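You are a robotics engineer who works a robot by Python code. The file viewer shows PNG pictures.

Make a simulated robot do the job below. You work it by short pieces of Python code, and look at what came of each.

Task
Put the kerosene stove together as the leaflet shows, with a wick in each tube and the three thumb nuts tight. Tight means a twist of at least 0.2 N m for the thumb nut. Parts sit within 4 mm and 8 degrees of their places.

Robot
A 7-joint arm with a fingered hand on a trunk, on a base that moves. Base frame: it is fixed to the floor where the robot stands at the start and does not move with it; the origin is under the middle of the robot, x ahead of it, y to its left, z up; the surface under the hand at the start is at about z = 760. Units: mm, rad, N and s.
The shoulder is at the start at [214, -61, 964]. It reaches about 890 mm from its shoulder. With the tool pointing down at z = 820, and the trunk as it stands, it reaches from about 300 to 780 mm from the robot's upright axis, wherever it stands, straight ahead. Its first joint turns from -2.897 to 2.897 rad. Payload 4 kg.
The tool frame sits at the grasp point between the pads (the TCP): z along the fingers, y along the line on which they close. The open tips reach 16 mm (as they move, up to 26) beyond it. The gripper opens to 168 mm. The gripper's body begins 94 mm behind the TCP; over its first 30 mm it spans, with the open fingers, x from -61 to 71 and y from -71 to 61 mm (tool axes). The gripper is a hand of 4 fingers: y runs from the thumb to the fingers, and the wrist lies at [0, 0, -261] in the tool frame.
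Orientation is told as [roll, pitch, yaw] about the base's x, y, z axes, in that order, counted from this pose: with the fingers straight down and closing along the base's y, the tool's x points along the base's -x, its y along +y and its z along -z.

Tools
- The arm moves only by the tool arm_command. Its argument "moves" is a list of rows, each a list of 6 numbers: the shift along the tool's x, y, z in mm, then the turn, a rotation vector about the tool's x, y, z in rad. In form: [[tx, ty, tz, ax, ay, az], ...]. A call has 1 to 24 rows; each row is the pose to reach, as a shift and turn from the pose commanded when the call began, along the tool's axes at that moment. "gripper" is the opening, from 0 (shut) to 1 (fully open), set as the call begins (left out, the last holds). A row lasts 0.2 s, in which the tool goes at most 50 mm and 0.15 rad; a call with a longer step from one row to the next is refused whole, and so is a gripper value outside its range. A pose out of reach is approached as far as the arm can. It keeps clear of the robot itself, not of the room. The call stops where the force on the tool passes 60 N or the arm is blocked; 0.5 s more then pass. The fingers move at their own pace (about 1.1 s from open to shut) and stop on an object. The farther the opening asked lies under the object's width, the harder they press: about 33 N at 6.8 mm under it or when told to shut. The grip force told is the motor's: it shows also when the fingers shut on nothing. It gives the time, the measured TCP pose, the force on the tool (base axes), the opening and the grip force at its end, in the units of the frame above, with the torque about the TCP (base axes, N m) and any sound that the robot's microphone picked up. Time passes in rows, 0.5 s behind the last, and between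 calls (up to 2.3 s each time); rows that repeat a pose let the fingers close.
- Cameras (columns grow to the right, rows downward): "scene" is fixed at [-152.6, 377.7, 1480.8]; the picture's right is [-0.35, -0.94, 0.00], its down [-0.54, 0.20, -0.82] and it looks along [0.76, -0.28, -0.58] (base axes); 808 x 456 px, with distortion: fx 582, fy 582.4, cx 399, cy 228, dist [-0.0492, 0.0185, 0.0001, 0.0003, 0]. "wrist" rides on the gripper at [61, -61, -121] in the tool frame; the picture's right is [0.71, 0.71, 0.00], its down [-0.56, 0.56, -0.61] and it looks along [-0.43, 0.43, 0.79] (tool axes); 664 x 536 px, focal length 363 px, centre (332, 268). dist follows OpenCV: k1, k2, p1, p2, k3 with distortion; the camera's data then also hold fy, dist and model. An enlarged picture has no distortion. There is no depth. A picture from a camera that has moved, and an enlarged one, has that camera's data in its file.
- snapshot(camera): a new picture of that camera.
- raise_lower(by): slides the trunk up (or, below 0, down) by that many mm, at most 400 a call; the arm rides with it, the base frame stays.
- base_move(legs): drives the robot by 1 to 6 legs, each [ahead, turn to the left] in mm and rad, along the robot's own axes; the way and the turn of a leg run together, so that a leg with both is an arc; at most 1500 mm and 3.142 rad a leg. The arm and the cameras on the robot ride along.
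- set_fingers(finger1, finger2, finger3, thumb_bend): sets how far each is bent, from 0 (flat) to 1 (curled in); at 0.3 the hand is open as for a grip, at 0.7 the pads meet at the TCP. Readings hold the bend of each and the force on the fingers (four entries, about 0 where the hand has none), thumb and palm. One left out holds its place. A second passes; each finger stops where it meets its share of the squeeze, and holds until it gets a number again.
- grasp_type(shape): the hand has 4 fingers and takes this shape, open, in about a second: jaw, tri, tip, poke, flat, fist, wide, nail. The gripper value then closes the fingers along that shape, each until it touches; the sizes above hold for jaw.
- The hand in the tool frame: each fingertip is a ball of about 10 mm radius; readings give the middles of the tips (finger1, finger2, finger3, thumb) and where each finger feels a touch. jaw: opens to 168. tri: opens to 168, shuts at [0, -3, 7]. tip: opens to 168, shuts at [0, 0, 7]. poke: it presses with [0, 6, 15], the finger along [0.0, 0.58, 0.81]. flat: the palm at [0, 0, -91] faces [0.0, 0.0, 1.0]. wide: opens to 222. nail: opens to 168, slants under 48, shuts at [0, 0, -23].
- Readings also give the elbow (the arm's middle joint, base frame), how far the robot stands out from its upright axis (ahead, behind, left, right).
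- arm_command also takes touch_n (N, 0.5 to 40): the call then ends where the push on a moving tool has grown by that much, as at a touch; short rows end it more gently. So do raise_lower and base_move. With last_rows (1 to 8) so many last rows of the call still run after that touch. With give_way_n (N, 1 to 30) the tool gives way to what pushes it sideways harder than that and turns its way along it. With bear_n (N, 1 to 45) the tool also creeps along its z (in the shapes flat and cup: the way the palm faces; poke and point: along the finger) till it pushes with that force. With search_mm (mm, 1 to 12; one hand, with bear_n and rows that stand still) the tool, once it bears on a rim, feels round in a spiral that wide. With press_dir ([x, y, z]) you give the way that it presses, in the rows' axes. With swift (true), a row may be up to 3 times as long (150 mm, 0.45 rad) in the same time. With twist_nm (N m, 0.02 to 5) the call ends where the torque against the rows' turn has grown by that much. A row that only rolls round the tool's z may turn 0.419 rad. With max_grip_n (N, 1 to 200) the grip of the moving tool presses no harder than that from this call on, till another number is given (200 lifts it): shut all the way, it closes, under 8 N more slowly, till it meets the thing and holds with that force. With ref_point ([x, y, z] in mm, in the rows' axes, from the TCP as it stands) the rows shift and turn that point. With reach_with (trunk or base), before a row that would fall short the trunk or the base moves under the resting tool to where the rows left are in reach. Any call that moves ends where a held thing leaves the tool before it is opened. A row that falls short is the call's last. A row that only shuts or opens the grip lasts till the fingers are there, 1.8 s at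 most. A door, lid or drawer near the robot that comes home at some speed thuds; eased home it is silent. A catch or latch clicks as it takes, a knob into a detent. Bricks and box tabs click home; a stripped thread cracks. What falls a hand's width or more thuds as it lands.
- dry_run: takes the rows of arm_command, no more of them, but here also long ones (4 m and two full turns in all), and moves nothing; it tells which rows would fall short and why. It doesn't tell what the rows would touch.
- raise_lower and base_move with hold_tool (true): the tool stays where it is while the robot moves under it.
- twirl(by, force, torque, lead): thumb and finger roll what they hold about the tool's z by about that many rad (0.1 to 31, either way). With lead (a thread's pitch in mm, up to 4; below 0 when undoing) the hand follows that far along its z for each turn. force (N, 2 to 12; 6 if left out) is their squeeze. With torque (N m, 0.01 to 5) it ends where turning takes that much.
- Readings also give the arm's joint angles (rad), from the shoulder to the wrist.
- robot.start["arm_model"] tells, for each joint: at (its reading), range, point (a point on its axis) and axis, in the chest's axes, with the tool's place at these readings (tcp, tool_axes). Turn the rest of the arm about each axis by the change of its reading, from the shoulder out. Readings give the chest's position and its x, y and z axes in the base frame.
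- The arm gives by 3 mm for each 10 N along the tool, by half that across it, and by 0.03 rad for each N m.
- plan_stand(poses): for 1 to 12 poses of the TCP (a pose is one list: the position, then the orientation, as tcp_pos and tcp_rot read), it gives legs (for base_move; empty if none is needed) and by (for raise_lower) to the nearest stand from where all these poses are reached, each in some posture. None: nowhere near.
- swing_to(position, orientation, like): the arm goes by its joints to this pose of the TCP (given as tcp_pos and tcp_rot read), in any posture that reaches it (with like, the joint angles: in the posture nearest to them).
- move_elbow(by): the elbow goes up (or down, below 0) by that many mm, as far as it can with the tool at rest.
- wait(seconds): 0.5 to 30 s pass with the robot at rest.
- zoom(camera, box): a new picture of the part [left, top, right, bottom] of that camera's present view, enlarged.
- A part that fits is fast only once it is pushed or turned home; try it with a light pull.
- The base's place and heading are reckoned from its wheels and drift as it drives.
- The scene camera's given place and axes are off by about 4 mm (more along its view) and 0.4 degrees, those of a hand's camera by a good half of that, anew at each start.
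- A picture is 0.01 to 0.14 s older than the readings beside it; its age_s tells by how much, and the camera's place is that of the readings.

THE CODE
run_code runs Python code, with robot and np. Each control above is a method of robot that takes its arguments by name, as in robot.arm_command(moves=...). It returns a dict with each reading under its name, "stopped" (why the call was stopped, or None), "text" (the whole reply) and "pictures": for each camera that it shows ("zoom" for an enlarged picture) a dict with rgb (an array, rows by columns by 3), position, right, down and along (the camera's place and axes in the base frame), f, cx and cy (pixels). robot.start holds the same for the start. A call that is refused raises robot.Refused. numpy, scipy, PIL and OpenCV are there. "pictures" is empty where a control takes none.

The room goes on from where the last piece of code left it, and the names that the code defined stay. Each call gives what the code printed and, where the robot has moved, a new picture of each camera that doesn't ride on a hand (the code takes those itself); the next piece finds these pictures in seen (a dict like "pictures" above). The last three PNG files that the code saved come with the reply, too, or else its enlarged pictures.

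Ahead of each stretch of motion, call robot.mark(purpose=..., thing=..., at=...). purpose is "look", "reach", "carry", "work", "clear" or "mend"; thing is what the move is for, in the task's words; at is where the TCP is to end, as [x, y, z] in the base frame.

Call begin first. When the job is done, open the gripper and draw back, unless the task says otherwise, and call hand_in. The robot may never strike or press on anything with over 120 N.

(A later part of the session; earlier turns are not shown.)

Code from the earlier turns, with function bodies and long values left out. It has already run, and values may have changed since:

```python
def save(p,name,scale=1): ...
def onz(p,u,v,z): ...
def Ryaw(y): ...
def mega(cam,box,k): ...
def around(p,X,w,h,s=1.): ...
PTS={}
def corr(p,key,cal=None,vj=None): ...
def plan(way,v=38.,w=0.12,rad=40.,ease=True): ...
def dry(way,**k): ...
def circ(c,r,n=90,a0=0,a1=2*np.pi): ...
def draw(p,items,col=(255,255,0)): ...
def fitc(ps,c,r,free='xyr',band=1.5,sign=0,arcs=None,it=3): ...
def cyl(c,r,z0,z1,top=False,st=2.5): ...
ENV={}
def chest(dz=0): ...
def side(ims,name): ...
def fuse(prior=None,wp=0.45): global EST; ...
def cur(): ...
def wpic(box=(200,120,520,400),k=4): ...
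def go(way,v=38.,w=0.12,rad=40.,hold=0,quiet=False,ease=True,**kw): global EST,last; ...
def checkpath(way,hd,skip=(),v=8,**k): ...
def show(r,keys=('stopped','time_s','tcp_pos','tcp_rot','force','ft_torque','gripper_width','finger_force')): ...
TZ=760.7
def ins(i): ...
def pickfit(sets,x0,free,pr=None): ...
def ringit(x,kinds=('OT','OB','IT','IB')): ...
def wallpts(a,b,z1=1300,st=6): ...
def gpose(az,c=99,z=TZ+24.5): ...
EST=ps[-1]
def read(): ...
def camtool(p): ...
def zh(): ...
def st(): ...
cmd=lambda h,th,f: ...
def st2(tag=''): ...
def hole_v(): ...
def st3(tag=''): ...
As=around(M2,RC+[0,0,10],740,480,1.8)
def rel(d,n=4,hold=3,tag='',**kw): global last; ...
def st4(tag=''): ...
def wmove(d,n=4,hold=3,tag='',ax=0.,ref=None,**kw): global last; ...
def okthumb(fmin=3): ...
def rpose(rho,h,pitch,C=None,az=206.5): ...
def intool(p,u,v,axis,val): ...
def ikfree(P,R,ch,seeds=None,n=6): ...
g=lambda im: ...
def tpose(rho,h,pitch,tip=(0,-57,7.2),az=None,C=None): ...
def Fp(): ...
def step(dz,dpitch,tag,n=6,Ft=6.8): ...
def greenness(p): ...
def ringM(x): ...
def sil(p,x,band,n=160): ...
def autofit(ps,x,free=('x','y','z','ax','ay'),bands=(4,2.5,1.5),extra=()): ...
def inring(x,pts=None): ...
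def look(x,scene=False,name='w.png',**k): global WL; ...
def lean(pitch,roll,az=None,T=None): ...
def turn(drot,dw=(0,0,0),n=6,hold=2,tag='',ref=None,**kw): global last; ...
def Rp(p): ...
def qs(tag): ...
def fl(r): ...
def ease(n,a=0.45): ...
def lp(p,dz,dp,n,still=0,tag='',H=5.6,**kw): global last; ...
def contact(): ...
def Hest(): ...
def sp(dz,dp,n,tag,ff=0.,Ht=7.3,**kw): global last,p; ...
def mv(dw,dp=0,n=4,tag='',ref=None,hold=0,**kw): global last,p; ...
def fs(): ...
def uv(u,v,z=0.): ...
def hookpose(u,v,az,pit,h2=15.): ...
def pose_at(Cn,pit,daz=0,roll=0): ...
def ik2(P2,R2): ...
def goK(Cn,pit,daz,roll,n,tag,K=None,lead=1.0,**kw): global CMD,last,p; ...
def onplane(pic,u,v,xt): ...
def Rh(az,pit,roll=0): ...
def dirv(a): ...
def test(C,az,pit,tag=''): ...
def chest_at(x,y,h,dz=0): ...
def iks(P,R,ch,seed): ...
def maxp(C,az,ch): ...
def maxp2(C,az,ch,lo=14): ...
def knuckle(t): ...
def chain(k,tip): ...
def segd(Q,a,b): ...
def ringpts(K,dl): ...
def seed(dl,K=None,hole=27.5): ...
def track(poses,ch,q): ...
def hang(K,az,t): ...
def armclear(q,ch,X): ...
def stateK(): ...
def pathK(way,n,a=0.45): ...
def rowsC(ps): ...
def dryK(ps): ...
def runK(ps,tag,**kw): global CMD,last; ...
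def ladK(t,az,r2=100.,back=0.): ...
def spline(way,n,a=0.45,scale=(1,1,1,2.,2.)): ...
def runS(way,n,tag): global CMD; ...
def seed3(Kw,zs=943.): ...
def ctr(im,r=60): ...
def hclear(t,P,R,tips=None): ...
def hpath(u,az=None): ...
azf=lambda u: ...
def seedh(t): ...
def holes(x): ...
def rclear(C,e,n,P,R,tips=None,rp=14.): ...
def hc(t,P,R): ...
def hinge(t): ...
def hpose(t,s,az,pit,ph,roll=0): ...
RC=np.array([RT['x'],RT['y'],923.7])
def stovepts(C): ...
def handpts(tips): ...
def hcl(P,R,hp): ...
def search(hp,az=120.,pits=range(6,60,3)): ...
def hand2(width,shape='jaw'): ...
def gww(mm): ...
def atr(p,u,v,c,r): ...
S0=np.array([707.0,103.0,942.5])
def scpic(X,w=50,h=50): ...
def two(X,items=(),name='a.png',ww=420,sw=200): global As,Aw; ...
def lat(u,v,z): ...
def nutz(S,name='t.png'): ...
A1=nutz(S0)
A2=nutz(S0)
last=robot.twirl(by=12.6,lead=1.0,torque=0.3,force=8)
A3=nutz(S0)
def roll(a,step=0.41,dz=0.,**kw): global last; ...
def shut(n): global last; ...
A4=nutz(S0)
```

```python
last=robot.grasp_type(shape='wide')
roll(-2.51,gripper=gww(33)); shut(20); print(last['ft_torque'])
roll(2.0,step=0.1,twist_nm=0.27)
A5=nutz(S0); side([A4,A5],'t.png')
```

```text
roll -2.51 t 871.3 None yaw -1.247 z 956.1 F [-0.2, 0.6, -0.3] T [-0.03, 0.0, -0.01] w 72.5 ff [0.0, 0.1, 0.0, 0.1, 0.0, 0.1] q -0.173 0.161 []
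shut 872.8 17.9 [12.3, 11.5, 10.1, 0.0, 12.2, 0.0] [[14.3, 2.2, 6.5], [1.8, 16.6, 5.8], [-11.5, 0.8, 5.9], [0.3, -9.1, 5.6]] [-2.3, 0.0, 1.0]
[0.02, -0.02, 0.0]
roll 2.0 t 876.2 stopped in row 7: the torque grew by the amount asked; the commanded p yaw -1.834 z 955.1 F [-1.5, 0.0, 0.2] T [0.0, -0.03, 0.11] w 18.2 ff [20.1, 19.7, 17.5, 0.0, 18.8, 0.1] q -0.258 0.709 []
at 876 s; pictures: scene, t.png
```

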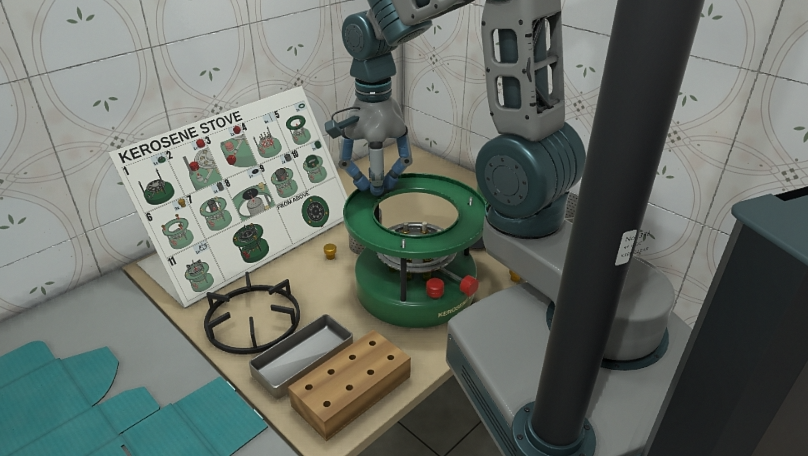

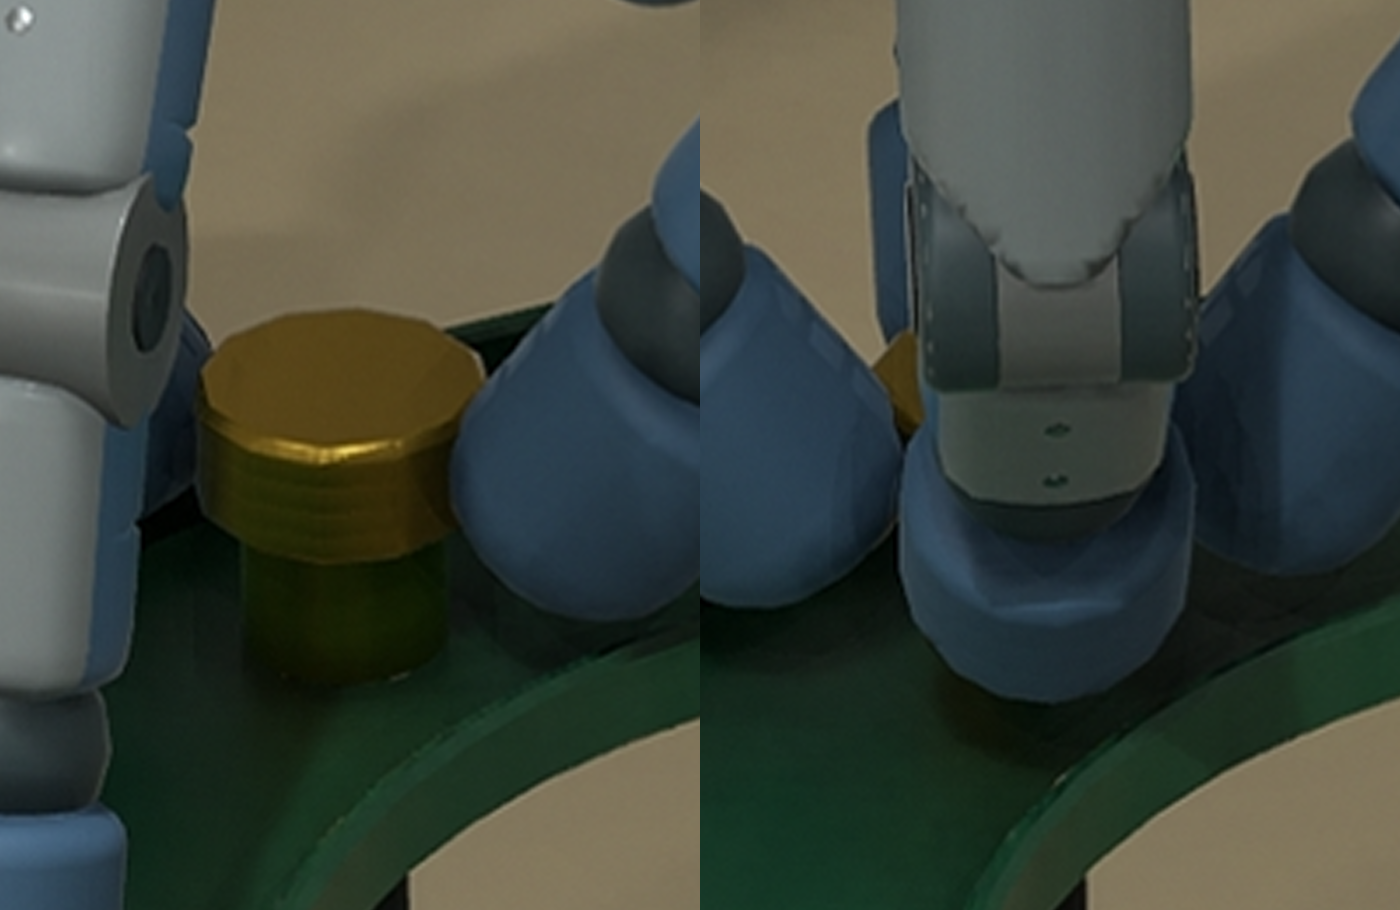

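```python
print(last['text'])
sc=corr(mega('scene',[340,170,500,330],6),'S')
it=[circ(PTS[k],3,12) for k in ('Q1','Q2')]+[circ(RC+[0,0,11.5],124.7,120),circ([614.4,61.9,761],113,100)]
save(draw(sc,it),'z.png',1.3)
```

```text
time_s: 876.2
tcp_pos: [703.8, 104.6, 955.1]
tcp_rot: [-0.009, -0.007, -1.834]
force: [-1.5, 0.0, 0.2]
ft_torque: [0.0, -0.03, 0.11]
gripper_width: 18.2
finger_force: 19.6
shape: wide
bend: [0.65, 0.64, 0.66, 0.67]
finger forces: [20.1, 19.7, 17.5, 0.0, 18.8, 0.1]
fingertips: [[19.2, 0.1, 7.0], [0.2, 23.5, 6.3], [-18.1, -0.4, 7.1], [-0.3, -15.1, 5.9]]
touch: [[14.2, 1.6, 6.9], [1.6, 17.3, 6.8], [-10.9, 0.1, 5.6], [-0.3, -8.7, 6.6]]
joint angles: [-0.258, -0.162, 0.084, 2.136, -0.002, 0.932, 0.709]
elbow: [480.2, -1.4, 1363.0]
joints allow a turn about the tool's z of: [2.443, -3.84]
trunk travel left (down, up): [-587.0, 3.0]
robot x, y, heading: [212.9, -77.5, 0.024]
stands out: [572.0, 256.0, 270.0, 267.0]
chest position: [210.3, -74.7, 1103.2]
chest axes: [[0.9997, 0.0239, 0.0001], [-0.0239, 0.9997, -0.0002], [-0.0001, 0.0002, 1.0]]
stops so far: 3, the hardest at 104 N
stopped in row 7: the torque grew by the amount asked; the commanded pose is now the measured one
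at 876 s; pictures: z.png
```

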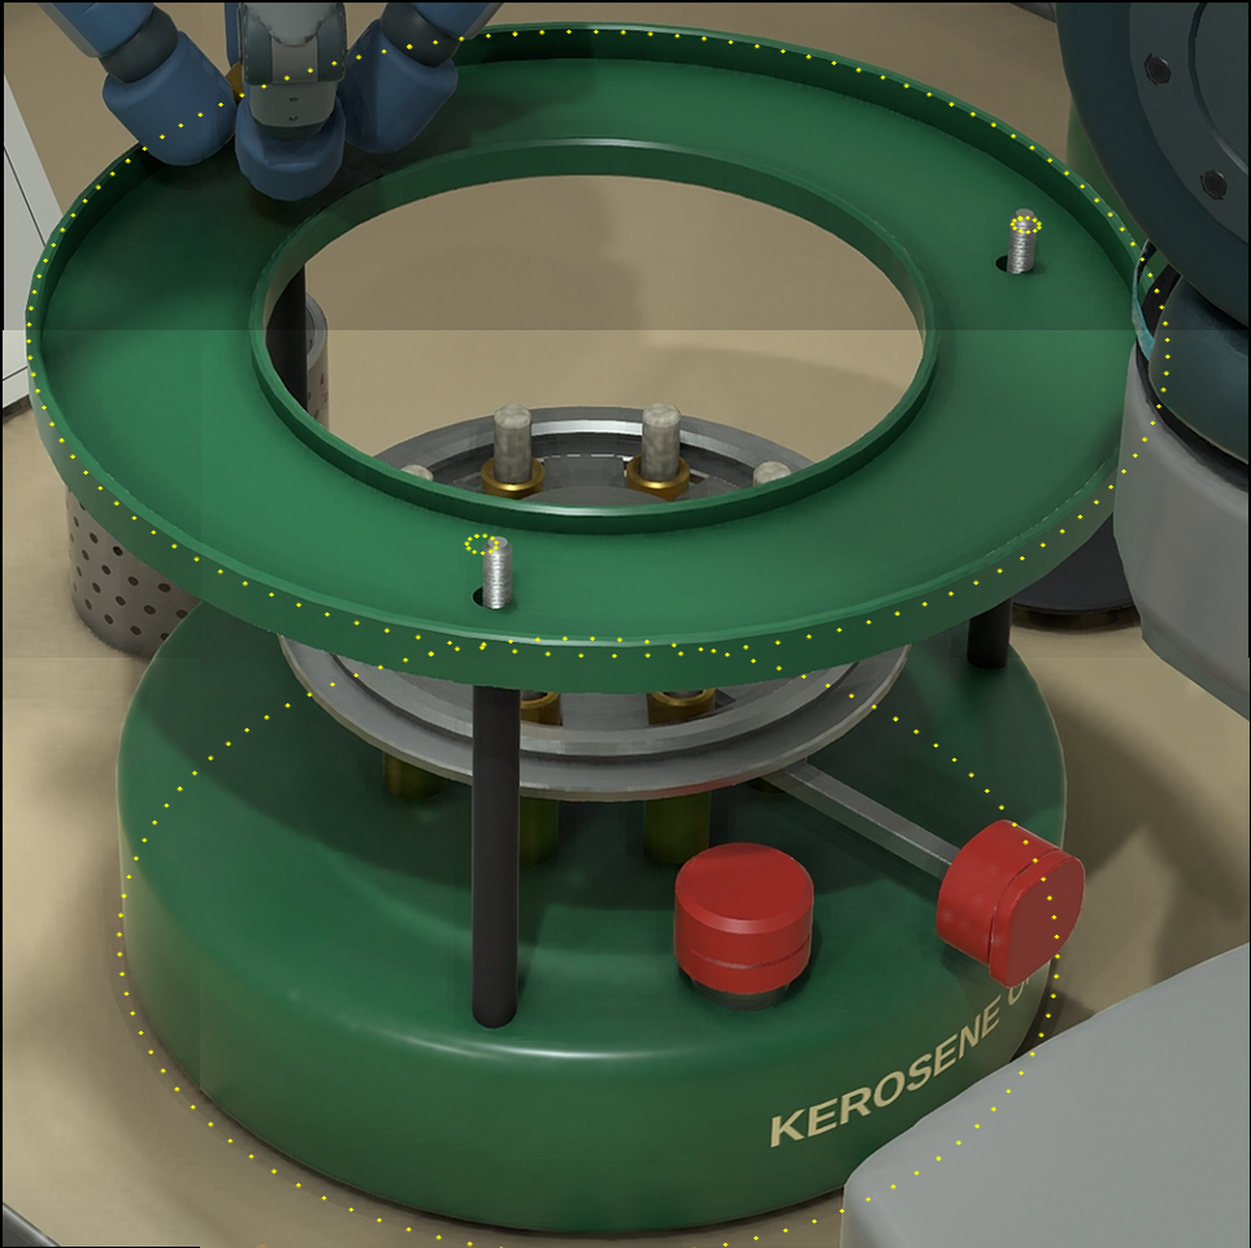

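```python
def nutc():
    t=np.array(last['touch'],float); return [float((t[0,0]+t[2,0])/2),float((t[1,1]+t[3,1])/2),0.]
def tighten(total,a=0.8,step=0.04):
    global last
    y0=last['tcp_rot'][2]; T0=last['ft_torque'][2]; n=min(24,int(a/step))
    last=robot.arm_command(moves=[[0,0,0,0,0,step*(i+1)] for i in range(n)],ref_point=nutc(),twist_nm=max(0.05,total-T0))
    print('tighten from',T0,'turned',round((y0-last['tcp_rot'][2]+np.pi)%(2*np.pi)-np.pi,3),str(last['stopped'])[:60],'F',last['force'],'T',last['ft_torque'],last['touch'],[l for l in last['text'].split('\n') if l.startswith(('heard','out of','the '))])
def nutang(name='w.png'):
    P,R=cur(); mw=corr(wpic((270,205,395,320),6),'Wx'); return around(mw,P+R@np.array([0,1,3.]),520,460,1.4)
fuse(None); B1=nutang(); tighten(0.33); fuse(None); B2=nutang(); side([B1,B2],'w.png')
```

```text
tighten from 0.11 turned 0.361 stopped in row 11: the torque grew by the amount asked; the  F [0.2, 0.8, 0.8] T [-0.01, 0.0, 0.08] [[14.0, 1.7, 6.7], [-0.1, 17.6, 5.5], [-12.2, 1.1, 5.7], [-0.2, -7.9, 5.5]] []
at 880 s; pictures: scene, w.png
```

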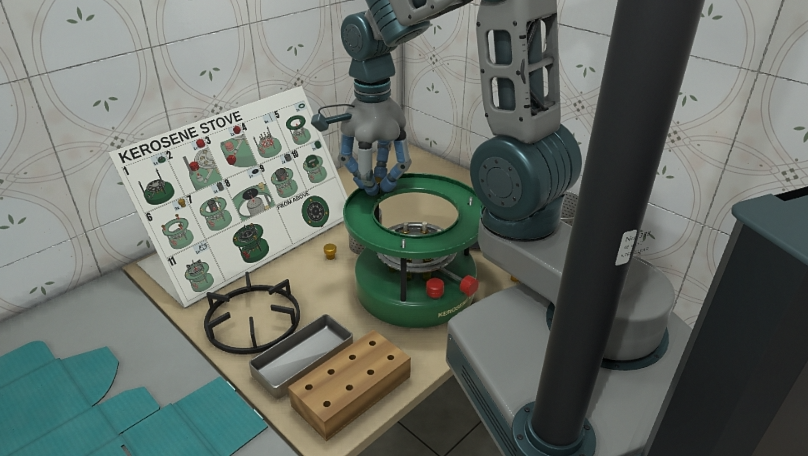

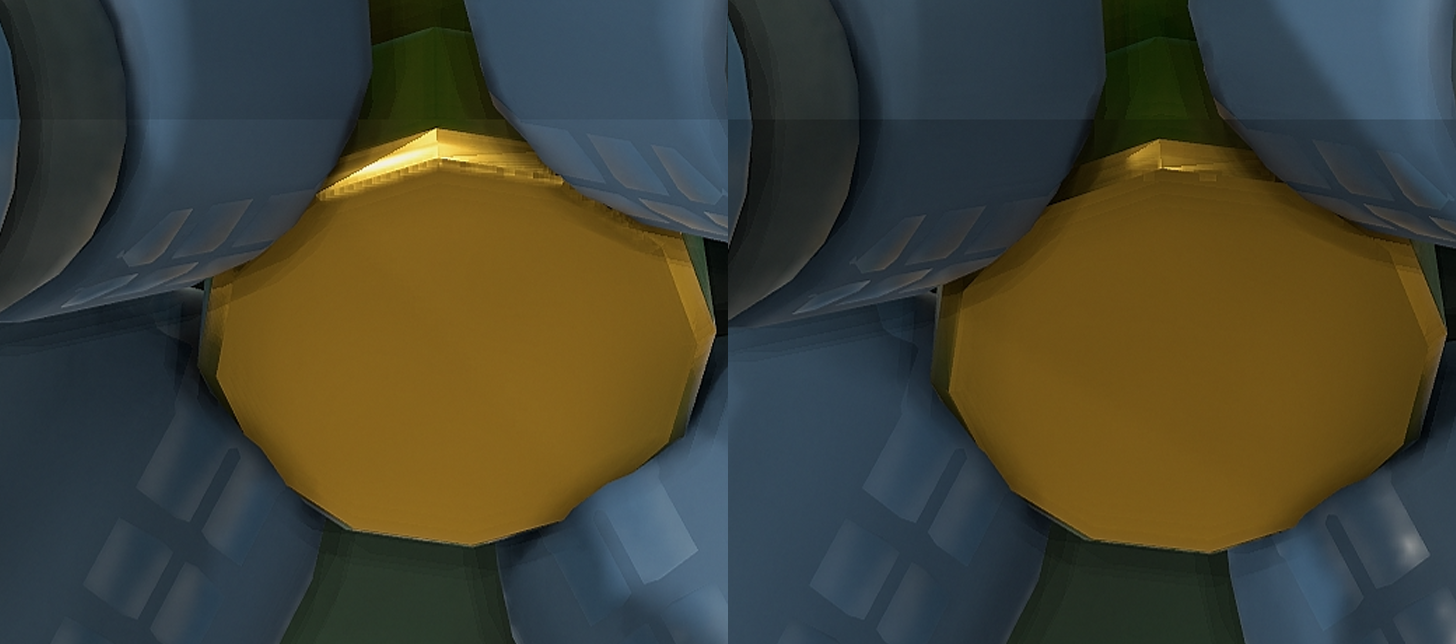

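```python
def tighten(tw,a=0.8,step=0.04):
    global last
    y0=last['tcp_rot'][2]; n=min(24,int(round(a/step)))
    last=robot.arm_command(moves=[[0,0,0,0,0,step*(i+1)] for i in range(n)],ref_point=nutc(),twist_nm=tw)
    print('turned',round((y0-last['tcp_rot'][2]+np.pi)%(2*np.pi)-np.pi,3),str(last['stopped'])[:60],'F',last['force'],'T',last['ft_torque'],last['touch'],[l for l in last['text'].split('\n') if l.startswith(('heard','out of','the '))])
tighten(0.30,0.5); fuse(None); B3=nutang(); side([B2,B3],'w.png'); print(last['joint angles'],EST[0])
```

```text
turned 0.43 stopped in row 12: the torque grew by the amount asked; the  F [1.0, -0.4, 1.3] T [-0.02, 0.02, 0.33] [[12.7, 3.4, 6.3], [0.2, 17.1, 6.1], [-12.2, 1.8, 6.0], [-0.5, -7.1, 4.6]] []
[-0.387, 0.023, 0.087, 2.135, 0.0, 0.929, 1.443] [705.49 108.36 955.97]
at 884 s; pictures: scene, w.png
```

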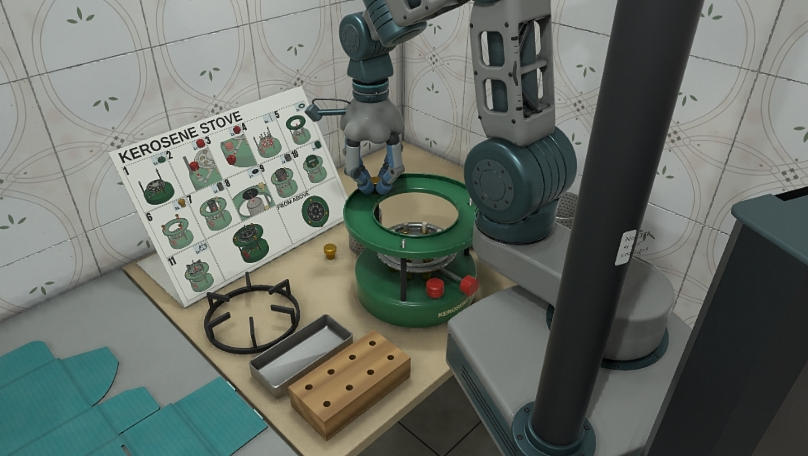

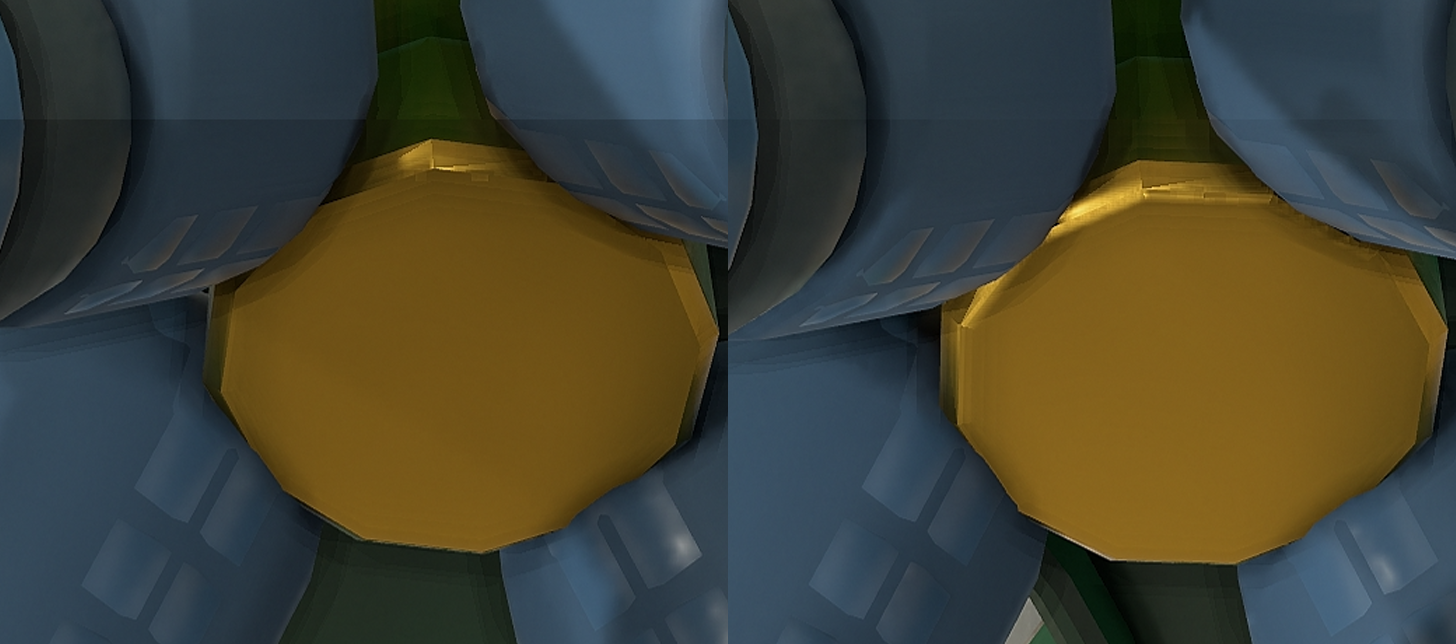

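```python
def stove_at(c):
    c=np.r_[c[:2],923.7]
    ENV['ring']=np.vstack([circ(c+[0,0,h],r,300) for r,h in ((124.7,0),(124.7,4),(124.7,8),(124.7,11.5),(122.5,11.5),(73.1,0),(73.1,4),(73.1,8.7),(75.3,8.7))]+[circ(c+[0,0,h],r,240) for r in range(78,124,4) for h in (0,3.4)])
    ENV['tank']=cyl(c,113,TZ,820,True,4)
stove_at([618.5,62]); ENV['nut0']=cyl([708.4,105.1],12.7,927,952.5,True)
P,R0_=cur(); N=np.array([764.7,187.5,785.5]); R=Ryaw(np.radians(-128)); o=dirv(50)
robot.mark(purpose='clear',thing='thumb nut',at=fl(P+[0,0,35]))
last=robot.arm_command(moves=[[0]*6,[0,0,-6,0,0,0],[0,0,-20,0,0,0]],gripper=gww(39)); EST=(P+[0,0,20],R0_); print(last['stopped'],last['finger forces'])
way=[(P+[0,0,42],R0_),(np.r_[N[:2],995]+o*10,R),(np.r_[N[:2],872]+o*8,R)]
checkpath(way,hand2(39),skip=('table',),rad=25)
robot.mark(purpose='reach',thing='thumb nut',at=fl(np.r_[N[:2],787]))
go(way,rad=25); print(last['joint angles'])
mw=corr(wpic((60,60,600,470),3),'Wx')
xi,e,n=fitc(mw,[773,110,846],33.5,'xy',band=5); print(xi,e,n)
save(draw(mw,[circ(N,12.5,36),circ(xi[:3],33.5,60)]),'w.png',0.8)
```

```text
None [0.1, 0.0, 0.0, 0.0, 0.0, 0.0]
clearance {'ring': (5.0, 'f3', [770.0, 194.0, 880.0])}
est [769.67 193.41 871.86] [-0.002, -0.002, -2.241] stopped=None | time_s=888.5 | force=[-0.2, 1.0, 0.5] | ft_torque=[-0.01, 0.02, 0.01] | gripper_width=39.4 | finger_force=0.1
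[-0.417, -0.068, 0.567, 1.768, -0.002, 0.812, 1.182]
[772.46 113.19 846.    33.5 ] 1.22 68
at 888 s; pictures: scene, w.png
```

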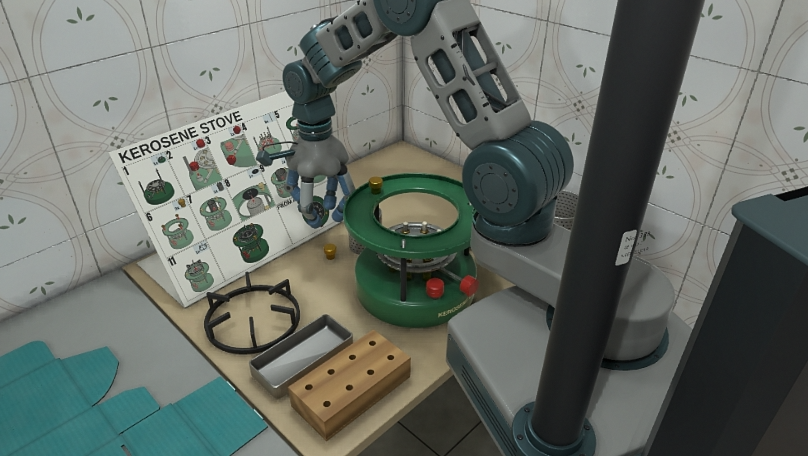

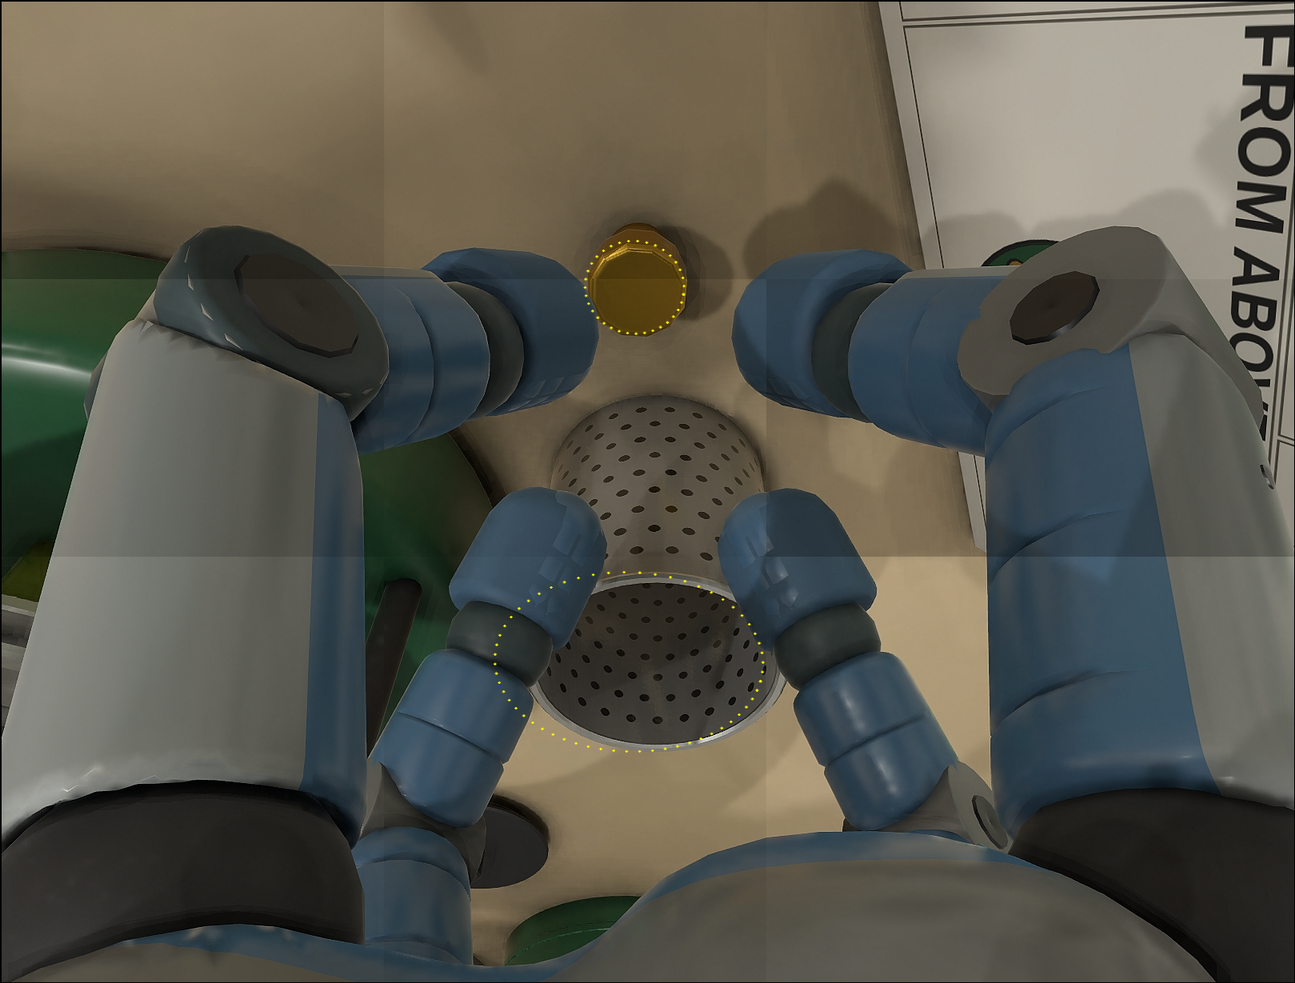

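```python
s=1/0.8
for zt in (843,845,847):
    a,b=onz(mw,657*s,574*s,zt),onz(mw,657*s,750*s,zt); print(zt,(a+b)/2,np.linalg.norm(a-b)/2)
a,b,c=onz(mw,551*s,482*s,760.7),onz(mw,766*s,482*s,760.7),onz(mw,657*s,395*s,760.7); r=np.linalg.norm(a-b)/2; d_=(a+b)/2-c; print('base',r,c+d_/np.linalg.norm(d_)*r)
mz=corr(wpic((280,140,350,215),6),'Wx'); A=around(mz,N,260,260,3); save(draw(A,[circ(N,11.7,24)]),'w.png')
```

```text
843 [779.91 110.58 843.  ] 33.54711471234124
845 [779.64 112.88 845.  ] 33.095052684331556
847 [779.37 115.18 847.  ] 32.64299065632186
base 35.65376391647452 [780.59 106.88 760.7 ]
at 888 s; pictures: w.png
```

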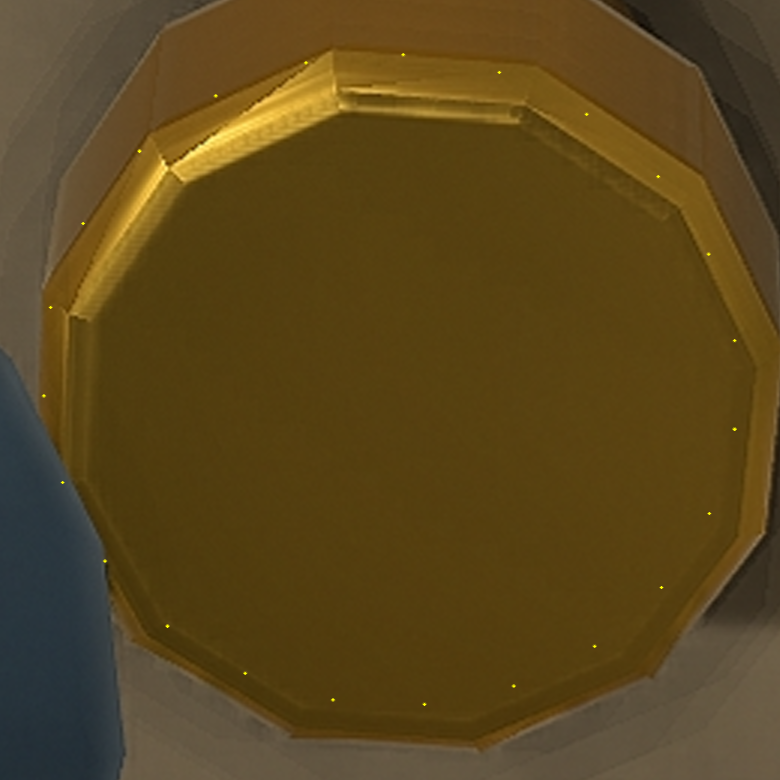

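```python
ENV['inner']=cyl([780,110.5],34,761,845)
N=(onz(A,68,315,785.3)+onz(A,742,535,785.3)+onz(A,338,92,785.3)+onz(A,482,745,785.3))/4; print(N)
R=Ryaw(np.radians(-124.5))
way=[(np.r_[N[:2],815]+dirv(75)*2,R),(np.r_[N[:2],787.5],R)]
checkpath(way,hand2(39),skip=('table','N0'))
go(way[:1],v=25,quiet=True); go(way[1:],v=8,touch_n=4)
if not last['stopped']: shut(14); fuse(EST[0])
print(EST[0],last['tcp_pos'])
```

```text
[765.54 186.14 785.3 ]
clearance {'ring': (8.5, 'f3', [769.0, 193.0, 864.0]), 'inner': (6.8, 'f2', [766.0, 186.0, 788.0]), 'tank': (12.9, 'f3', [766.0, 186.0, 788.0])}
est [765.31 186.08 787.49] [-0.001, 0.001, -2.168] stopped=None | time_s=891.2 | force=[0.1, 0.0, -0.4] | ft_torque=[0.03, -0.01, 0.0] | gripper_width=39.4 | finger_force=0.1
shut 892.4 20.1 [6.4, 6.4, 6.7, 0.1, 7.0, 0.0] [[12.6, 0.1, 5.6], [0.2, 15.1, 6.0], [-12.3, -0.2, 7.0], [-0.1, -11.7, 7.2]] [0.1, -1.4, 0.3]
[765.15 186.03 787.38] [765.0, 185.8, 786.7]
at 892 s; pictures: scene
```

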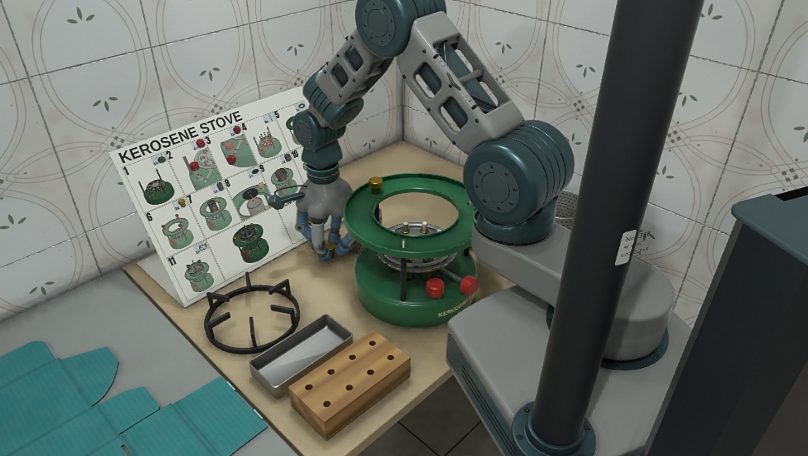

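```python
q1=onz(sc,498/1.3,541/1.3,942.6); q2=onz(sc,1025/1.3,213/1.3,942.6); print(q1,q2,np.linalg.norm(q1-q2))
FO=np.array([2,-1.7,0]); S1=q1+FO; S2=q2+FO; S0=np.array([708.3,105.0,942.6]); print(np.linalg.norm(S0-S1),np.linalg.norm(S0-S2),(S0+S1+S2)/3)
ENV.pop('N0',None); P,R=cur(); Rn=Ryaw(np.radians(24)); off=np.array(nutc()); o=dirv(60)
tgt=S1-Rn@off+[0,0,32]
way=[(P+o*5+[0,0,35],R),(P+o*9+[0,0,165],R),(np.r_[P[:2],1000]+[-15,5,0],Ryaw(np.radians(-105))),(np.r_[tgt[:2],1000]+[15,5,0],Ryaw(np.radians(18))),(tgt,Rn)]
dry(way,rad=30,w=0.14); checkpath(way,hand2(22)+[('nut',[0,0,18],13)],skip=('table','post1'),rad=30)
ps=plan(way,38,0.14,30); tr=track(ps,chest(),np.array(last['joint angles'])); print([ (round(e,1),q.round(2).tolist()) for e,q in tr[::5]+[tr[-1]]])
```

```text
[533.4  115.87 942.6 ] [611.11 -38.83 942.6 ] 173.1187549694051
173.1410860337444 173.8953852315 [618.94  59.55 942.6 ]
every row is in reach
clearance {'inner': (7.4, 'f3', [766.0, 187.0, 795.0]), 'ring': (10.2, 'f3', [769.0, 192.0, 882.0])}
[(np.float64(0.0), [-0.4, -0.08, 0.71, 1.81, -0.0, 0.62, 1.11]), (np.float64(0.0), [-0.4, -0.1, 0.35, 1.71, -0.0, 1.07, 1.0]), (np.float64(0.0), [-0.31, -0.27, 0.13, 1.91, -0.0, 1.1, 0.4]), (np.float64(0.0), [-0.22, -0.47, -0.08, 2.16, -0.0, 1.07, -0.16]), (np.float64(0.0), [-0.14, -0.7, -0.29, 2.35, -0.0, 1.08, -0.68]), (np.float64(0.0), [-0.12, -0.87, -0.4, 2.54, -0.0, 1.0, -0.98])]
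at 892 s; pictures: scene
```

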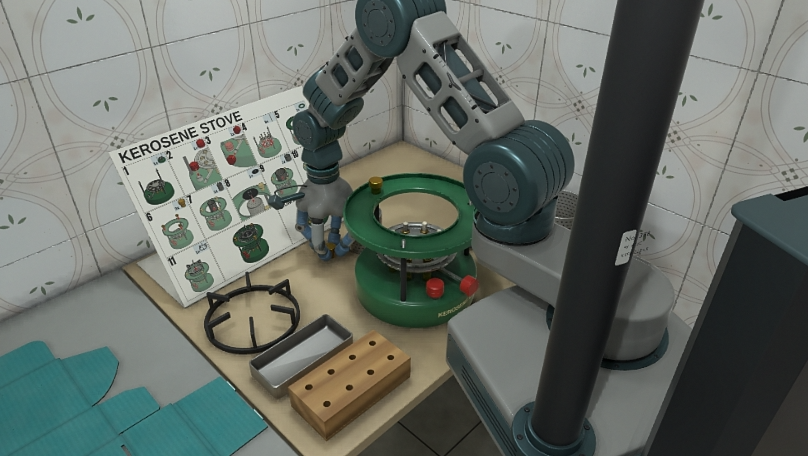

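```python
robot.mark(purpose='carry',thing='thumb nut',at=fl(tgt))
go(way,rad=30,w=0.14); print(last['touch'],last['finger forces'],last['tcp_pos'],last['joint angles'])
two(S1+[0,0,5])
```

```text
est [536.37 112.95 974.17] [-0.001, 0.001, 0.415] stopped=None | time_s=898.5 | force=[-0.7, 0.2, -0.5] | ft_torque=[-0.02, -0.01, -0.02] | gripper_width=19.9 | finger_force=10.1
[[11.4, 0.3, 5.9], [0.5, 15.3, 6.1], [-12.8, -1.8, 5.8], [-0.5, -11.2, 7.1]] [9.4, 9.6, 9.1, 0.1, 9.6, 0.1] [536.8, 113.3, 974.0] [-0.065, -0.956, -0.358, 2.508, 0.003, 0.993, -0.942]
600
at 898 s; pictures: scene, a.png
```

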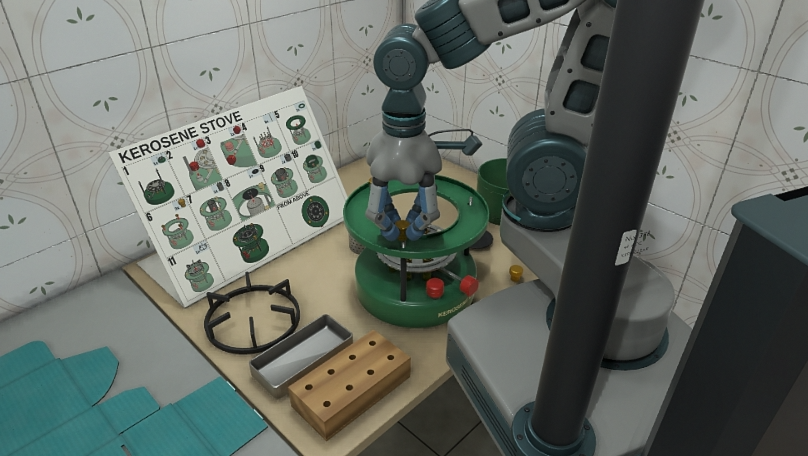

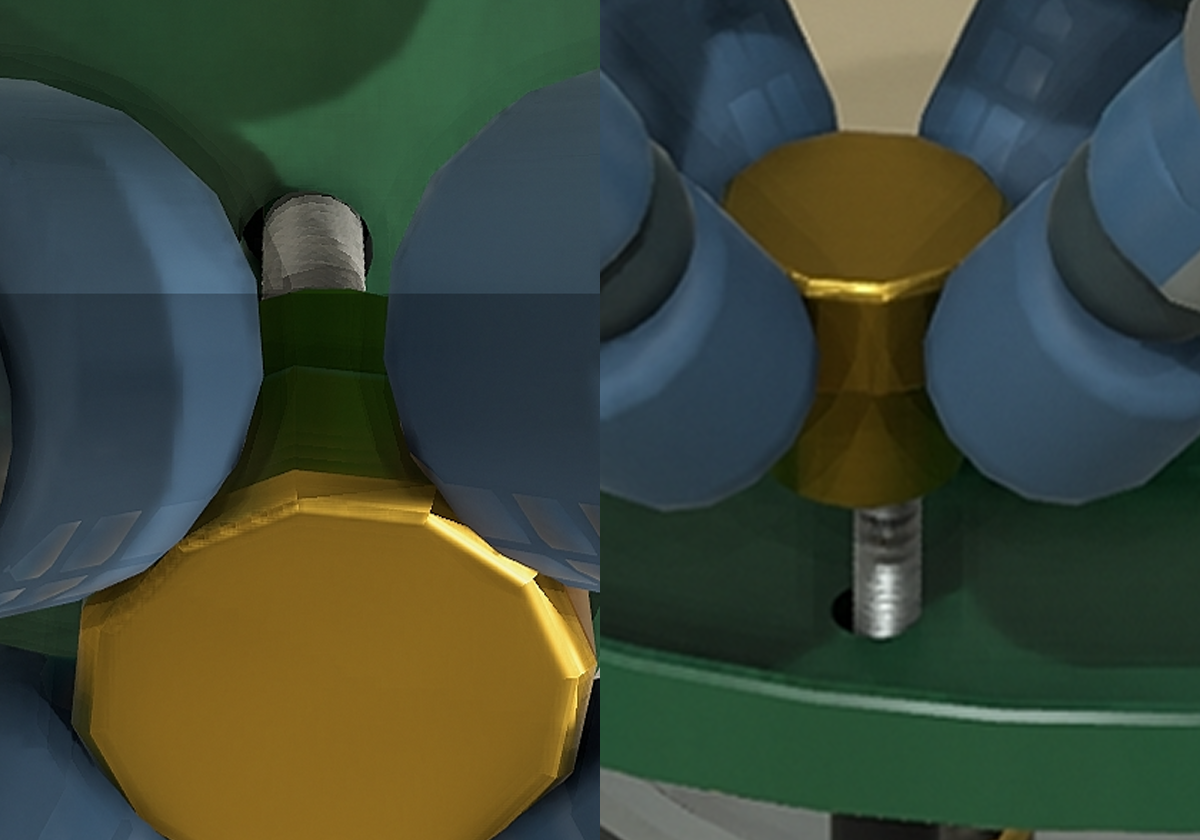

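```python
def seat(stud_w,nut_w,stud_s,nut_s,pxmm,zs=43):
    global last
    P,R=cur()
    a=(lat(*stud_w[0],zs)[0]+lat(*stud_w[1],zs)[0])/2-(lat(*nut_w[0],4)[0]+lat(*nut_w[1],4)[0])/2; b=(stud_s-nut_s)/pxmm
    ew=(R@np.array([1,1,0])/2**.5)[:2]; v=(P-As['position'])[:2]; v/=np.linalg.norm(v); es=np.array([v[1],-v[0]])
    d=np.linalg.solve(np.array([ew,es]),[a,b]); dt=R.T@np.r_[d,0]; print('wrist',round(a,2),'scene',round(b,2),'move',d.round(2))
    z0=last['tcp_pos'][2]
    rows=[[float(dt[0]),float(dt[1]),float(z),0,0,0] for z in (0.5,1.5,3,4.5,6,7.5,9,10,11,12,13,14,15,16,17)]
    last=robot.arm_command(moves=rows,touch_n=2.5); fuse(None); show(last); print('down',z0-last['tcp_pos'][2],last['touch'],EST[0])
seat([(263,260),(364,260)],[(73,715),(596,665)],887,866,11.1)
two(S1+[0,0,0])
```

```text
wrist -0.66 scene 1.89 move [-0.06 -2.  ]
stopped=stopped in row 14: the force on the tool changed by as much  | time_s=901.7 | tcp_pos=[536.5, 112.3, 960.0] | tcp_rot=[-0.001, 0.0, 0.414] | force=[0.9, 0.4, -2.0] | ft_torque=[0.02, -0.04, -0.01] | gripper_width=19.4 | finger_force=12.3
down 14.0 [[12.6, -0.6, 5.3], [0.0, 14.7, 6.6], [-12.6, 0.4, 5.8], [0.0, -11.4, 6.6]] [536.49 112.43 959.64]
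600
at 902 s; pictures: scene, a.png
```

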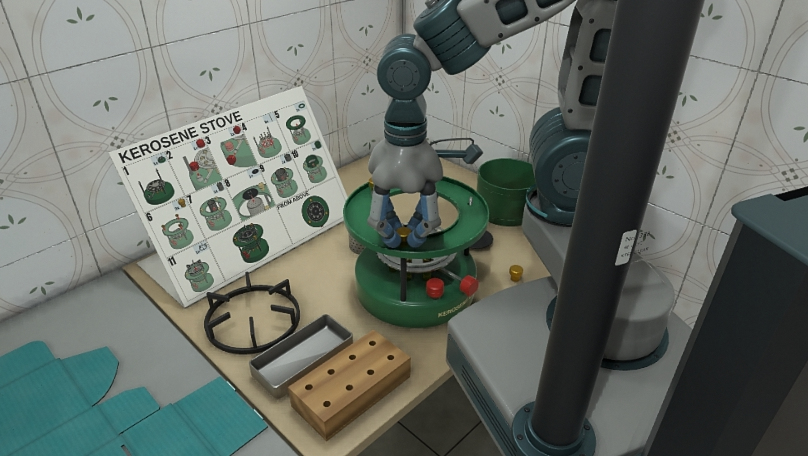

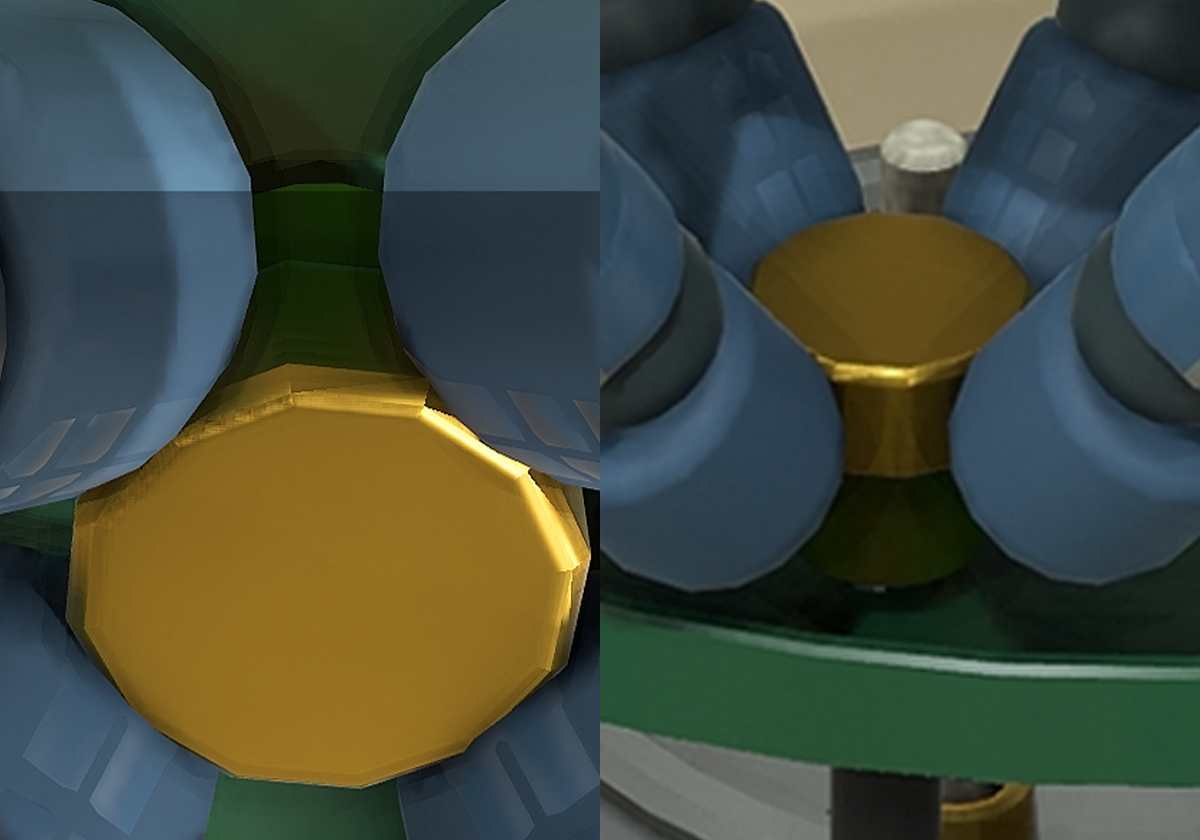

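```python
def rolls(a,step=0.41):
    n=int(np.ceil(abs(a)/step+0.9)); return [float(a*u) for u in ease(n,0.55)]
def rep(tag):
    print(tag,'t',last['time_s'],str(last['stopped'])[:50],'yaw',last['tcp_rot'][2],'tcp',last['tcp_pos'],'F',last['force'],'Tz',last['ft_torque'][2],'w',last['gripper_width'],'ff',last['finger forces'][:5],'J1,J7',last['joint angles'][0],last['joint angles'][6],[l[:90] for l in last['text'].split('\n') if l.startswith(('heard','out of','the '))])
def back(a,dz,gain=1.0):
    global last
    try: c=np.array(nutc())*gain
    except Exception: c=np.zeros(3)
    s=[float(c[0]),float(c[1]),float(dz)]
    last=robot.arm_command(moves=[[0]*6,s+[0,0,0]]+[s+[0,0,r] for r in rolls(-a)],gripper=gww(32)); rep('back %s'%c[:2].round(1))
def stroke(a,n=7,tw=0.08):
    global last
    last=robot.arm_command(moves=[[0]*6]+[[0,0,0,0,0,r] for r in rolls(a)],gripper=0.,max_grip_n=n,twist_nm=tw); rep('turn'); print('     ',last.get('touch'))
A1=nutz(S1)
robot.mark(purpose='work',thing='thumb nut',at=fl(EST[0]-[0,0,5]))
back(1.6,0.8); stroke(5.24); fuse(None)
A2=nutz(S1); side([A1,A2],'t.png')
```

```text
back [0.  1.6] t 904.1 None yaw 2.021 tcp [536.1, 113.9, 959.0] F [0.8, 0.5, -0.7] Tz -0.01 w 31.4 ff [0.1, 0.0, 0.0, 0.0, 0.0] J1,J7 0.241 -2.454 []
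turn t 907.8 None yaw 3.059 tcp [534.4, 113.2, 959.2] F [-1.2, 3.1, -0.7] Tz 0.06 w 21.8 ff [5.1, 5.3, 6.8, 0.0, 7.1] J1,J7 0.19 2.784 []
      [[12.0, 0.0, 6.2], [0.7, 13.1, 5.8], [-13.7, 0.2, 6.9], [-0.1, -12.6, 6.6]]
at 908 s; pictures: scene, t.png
```

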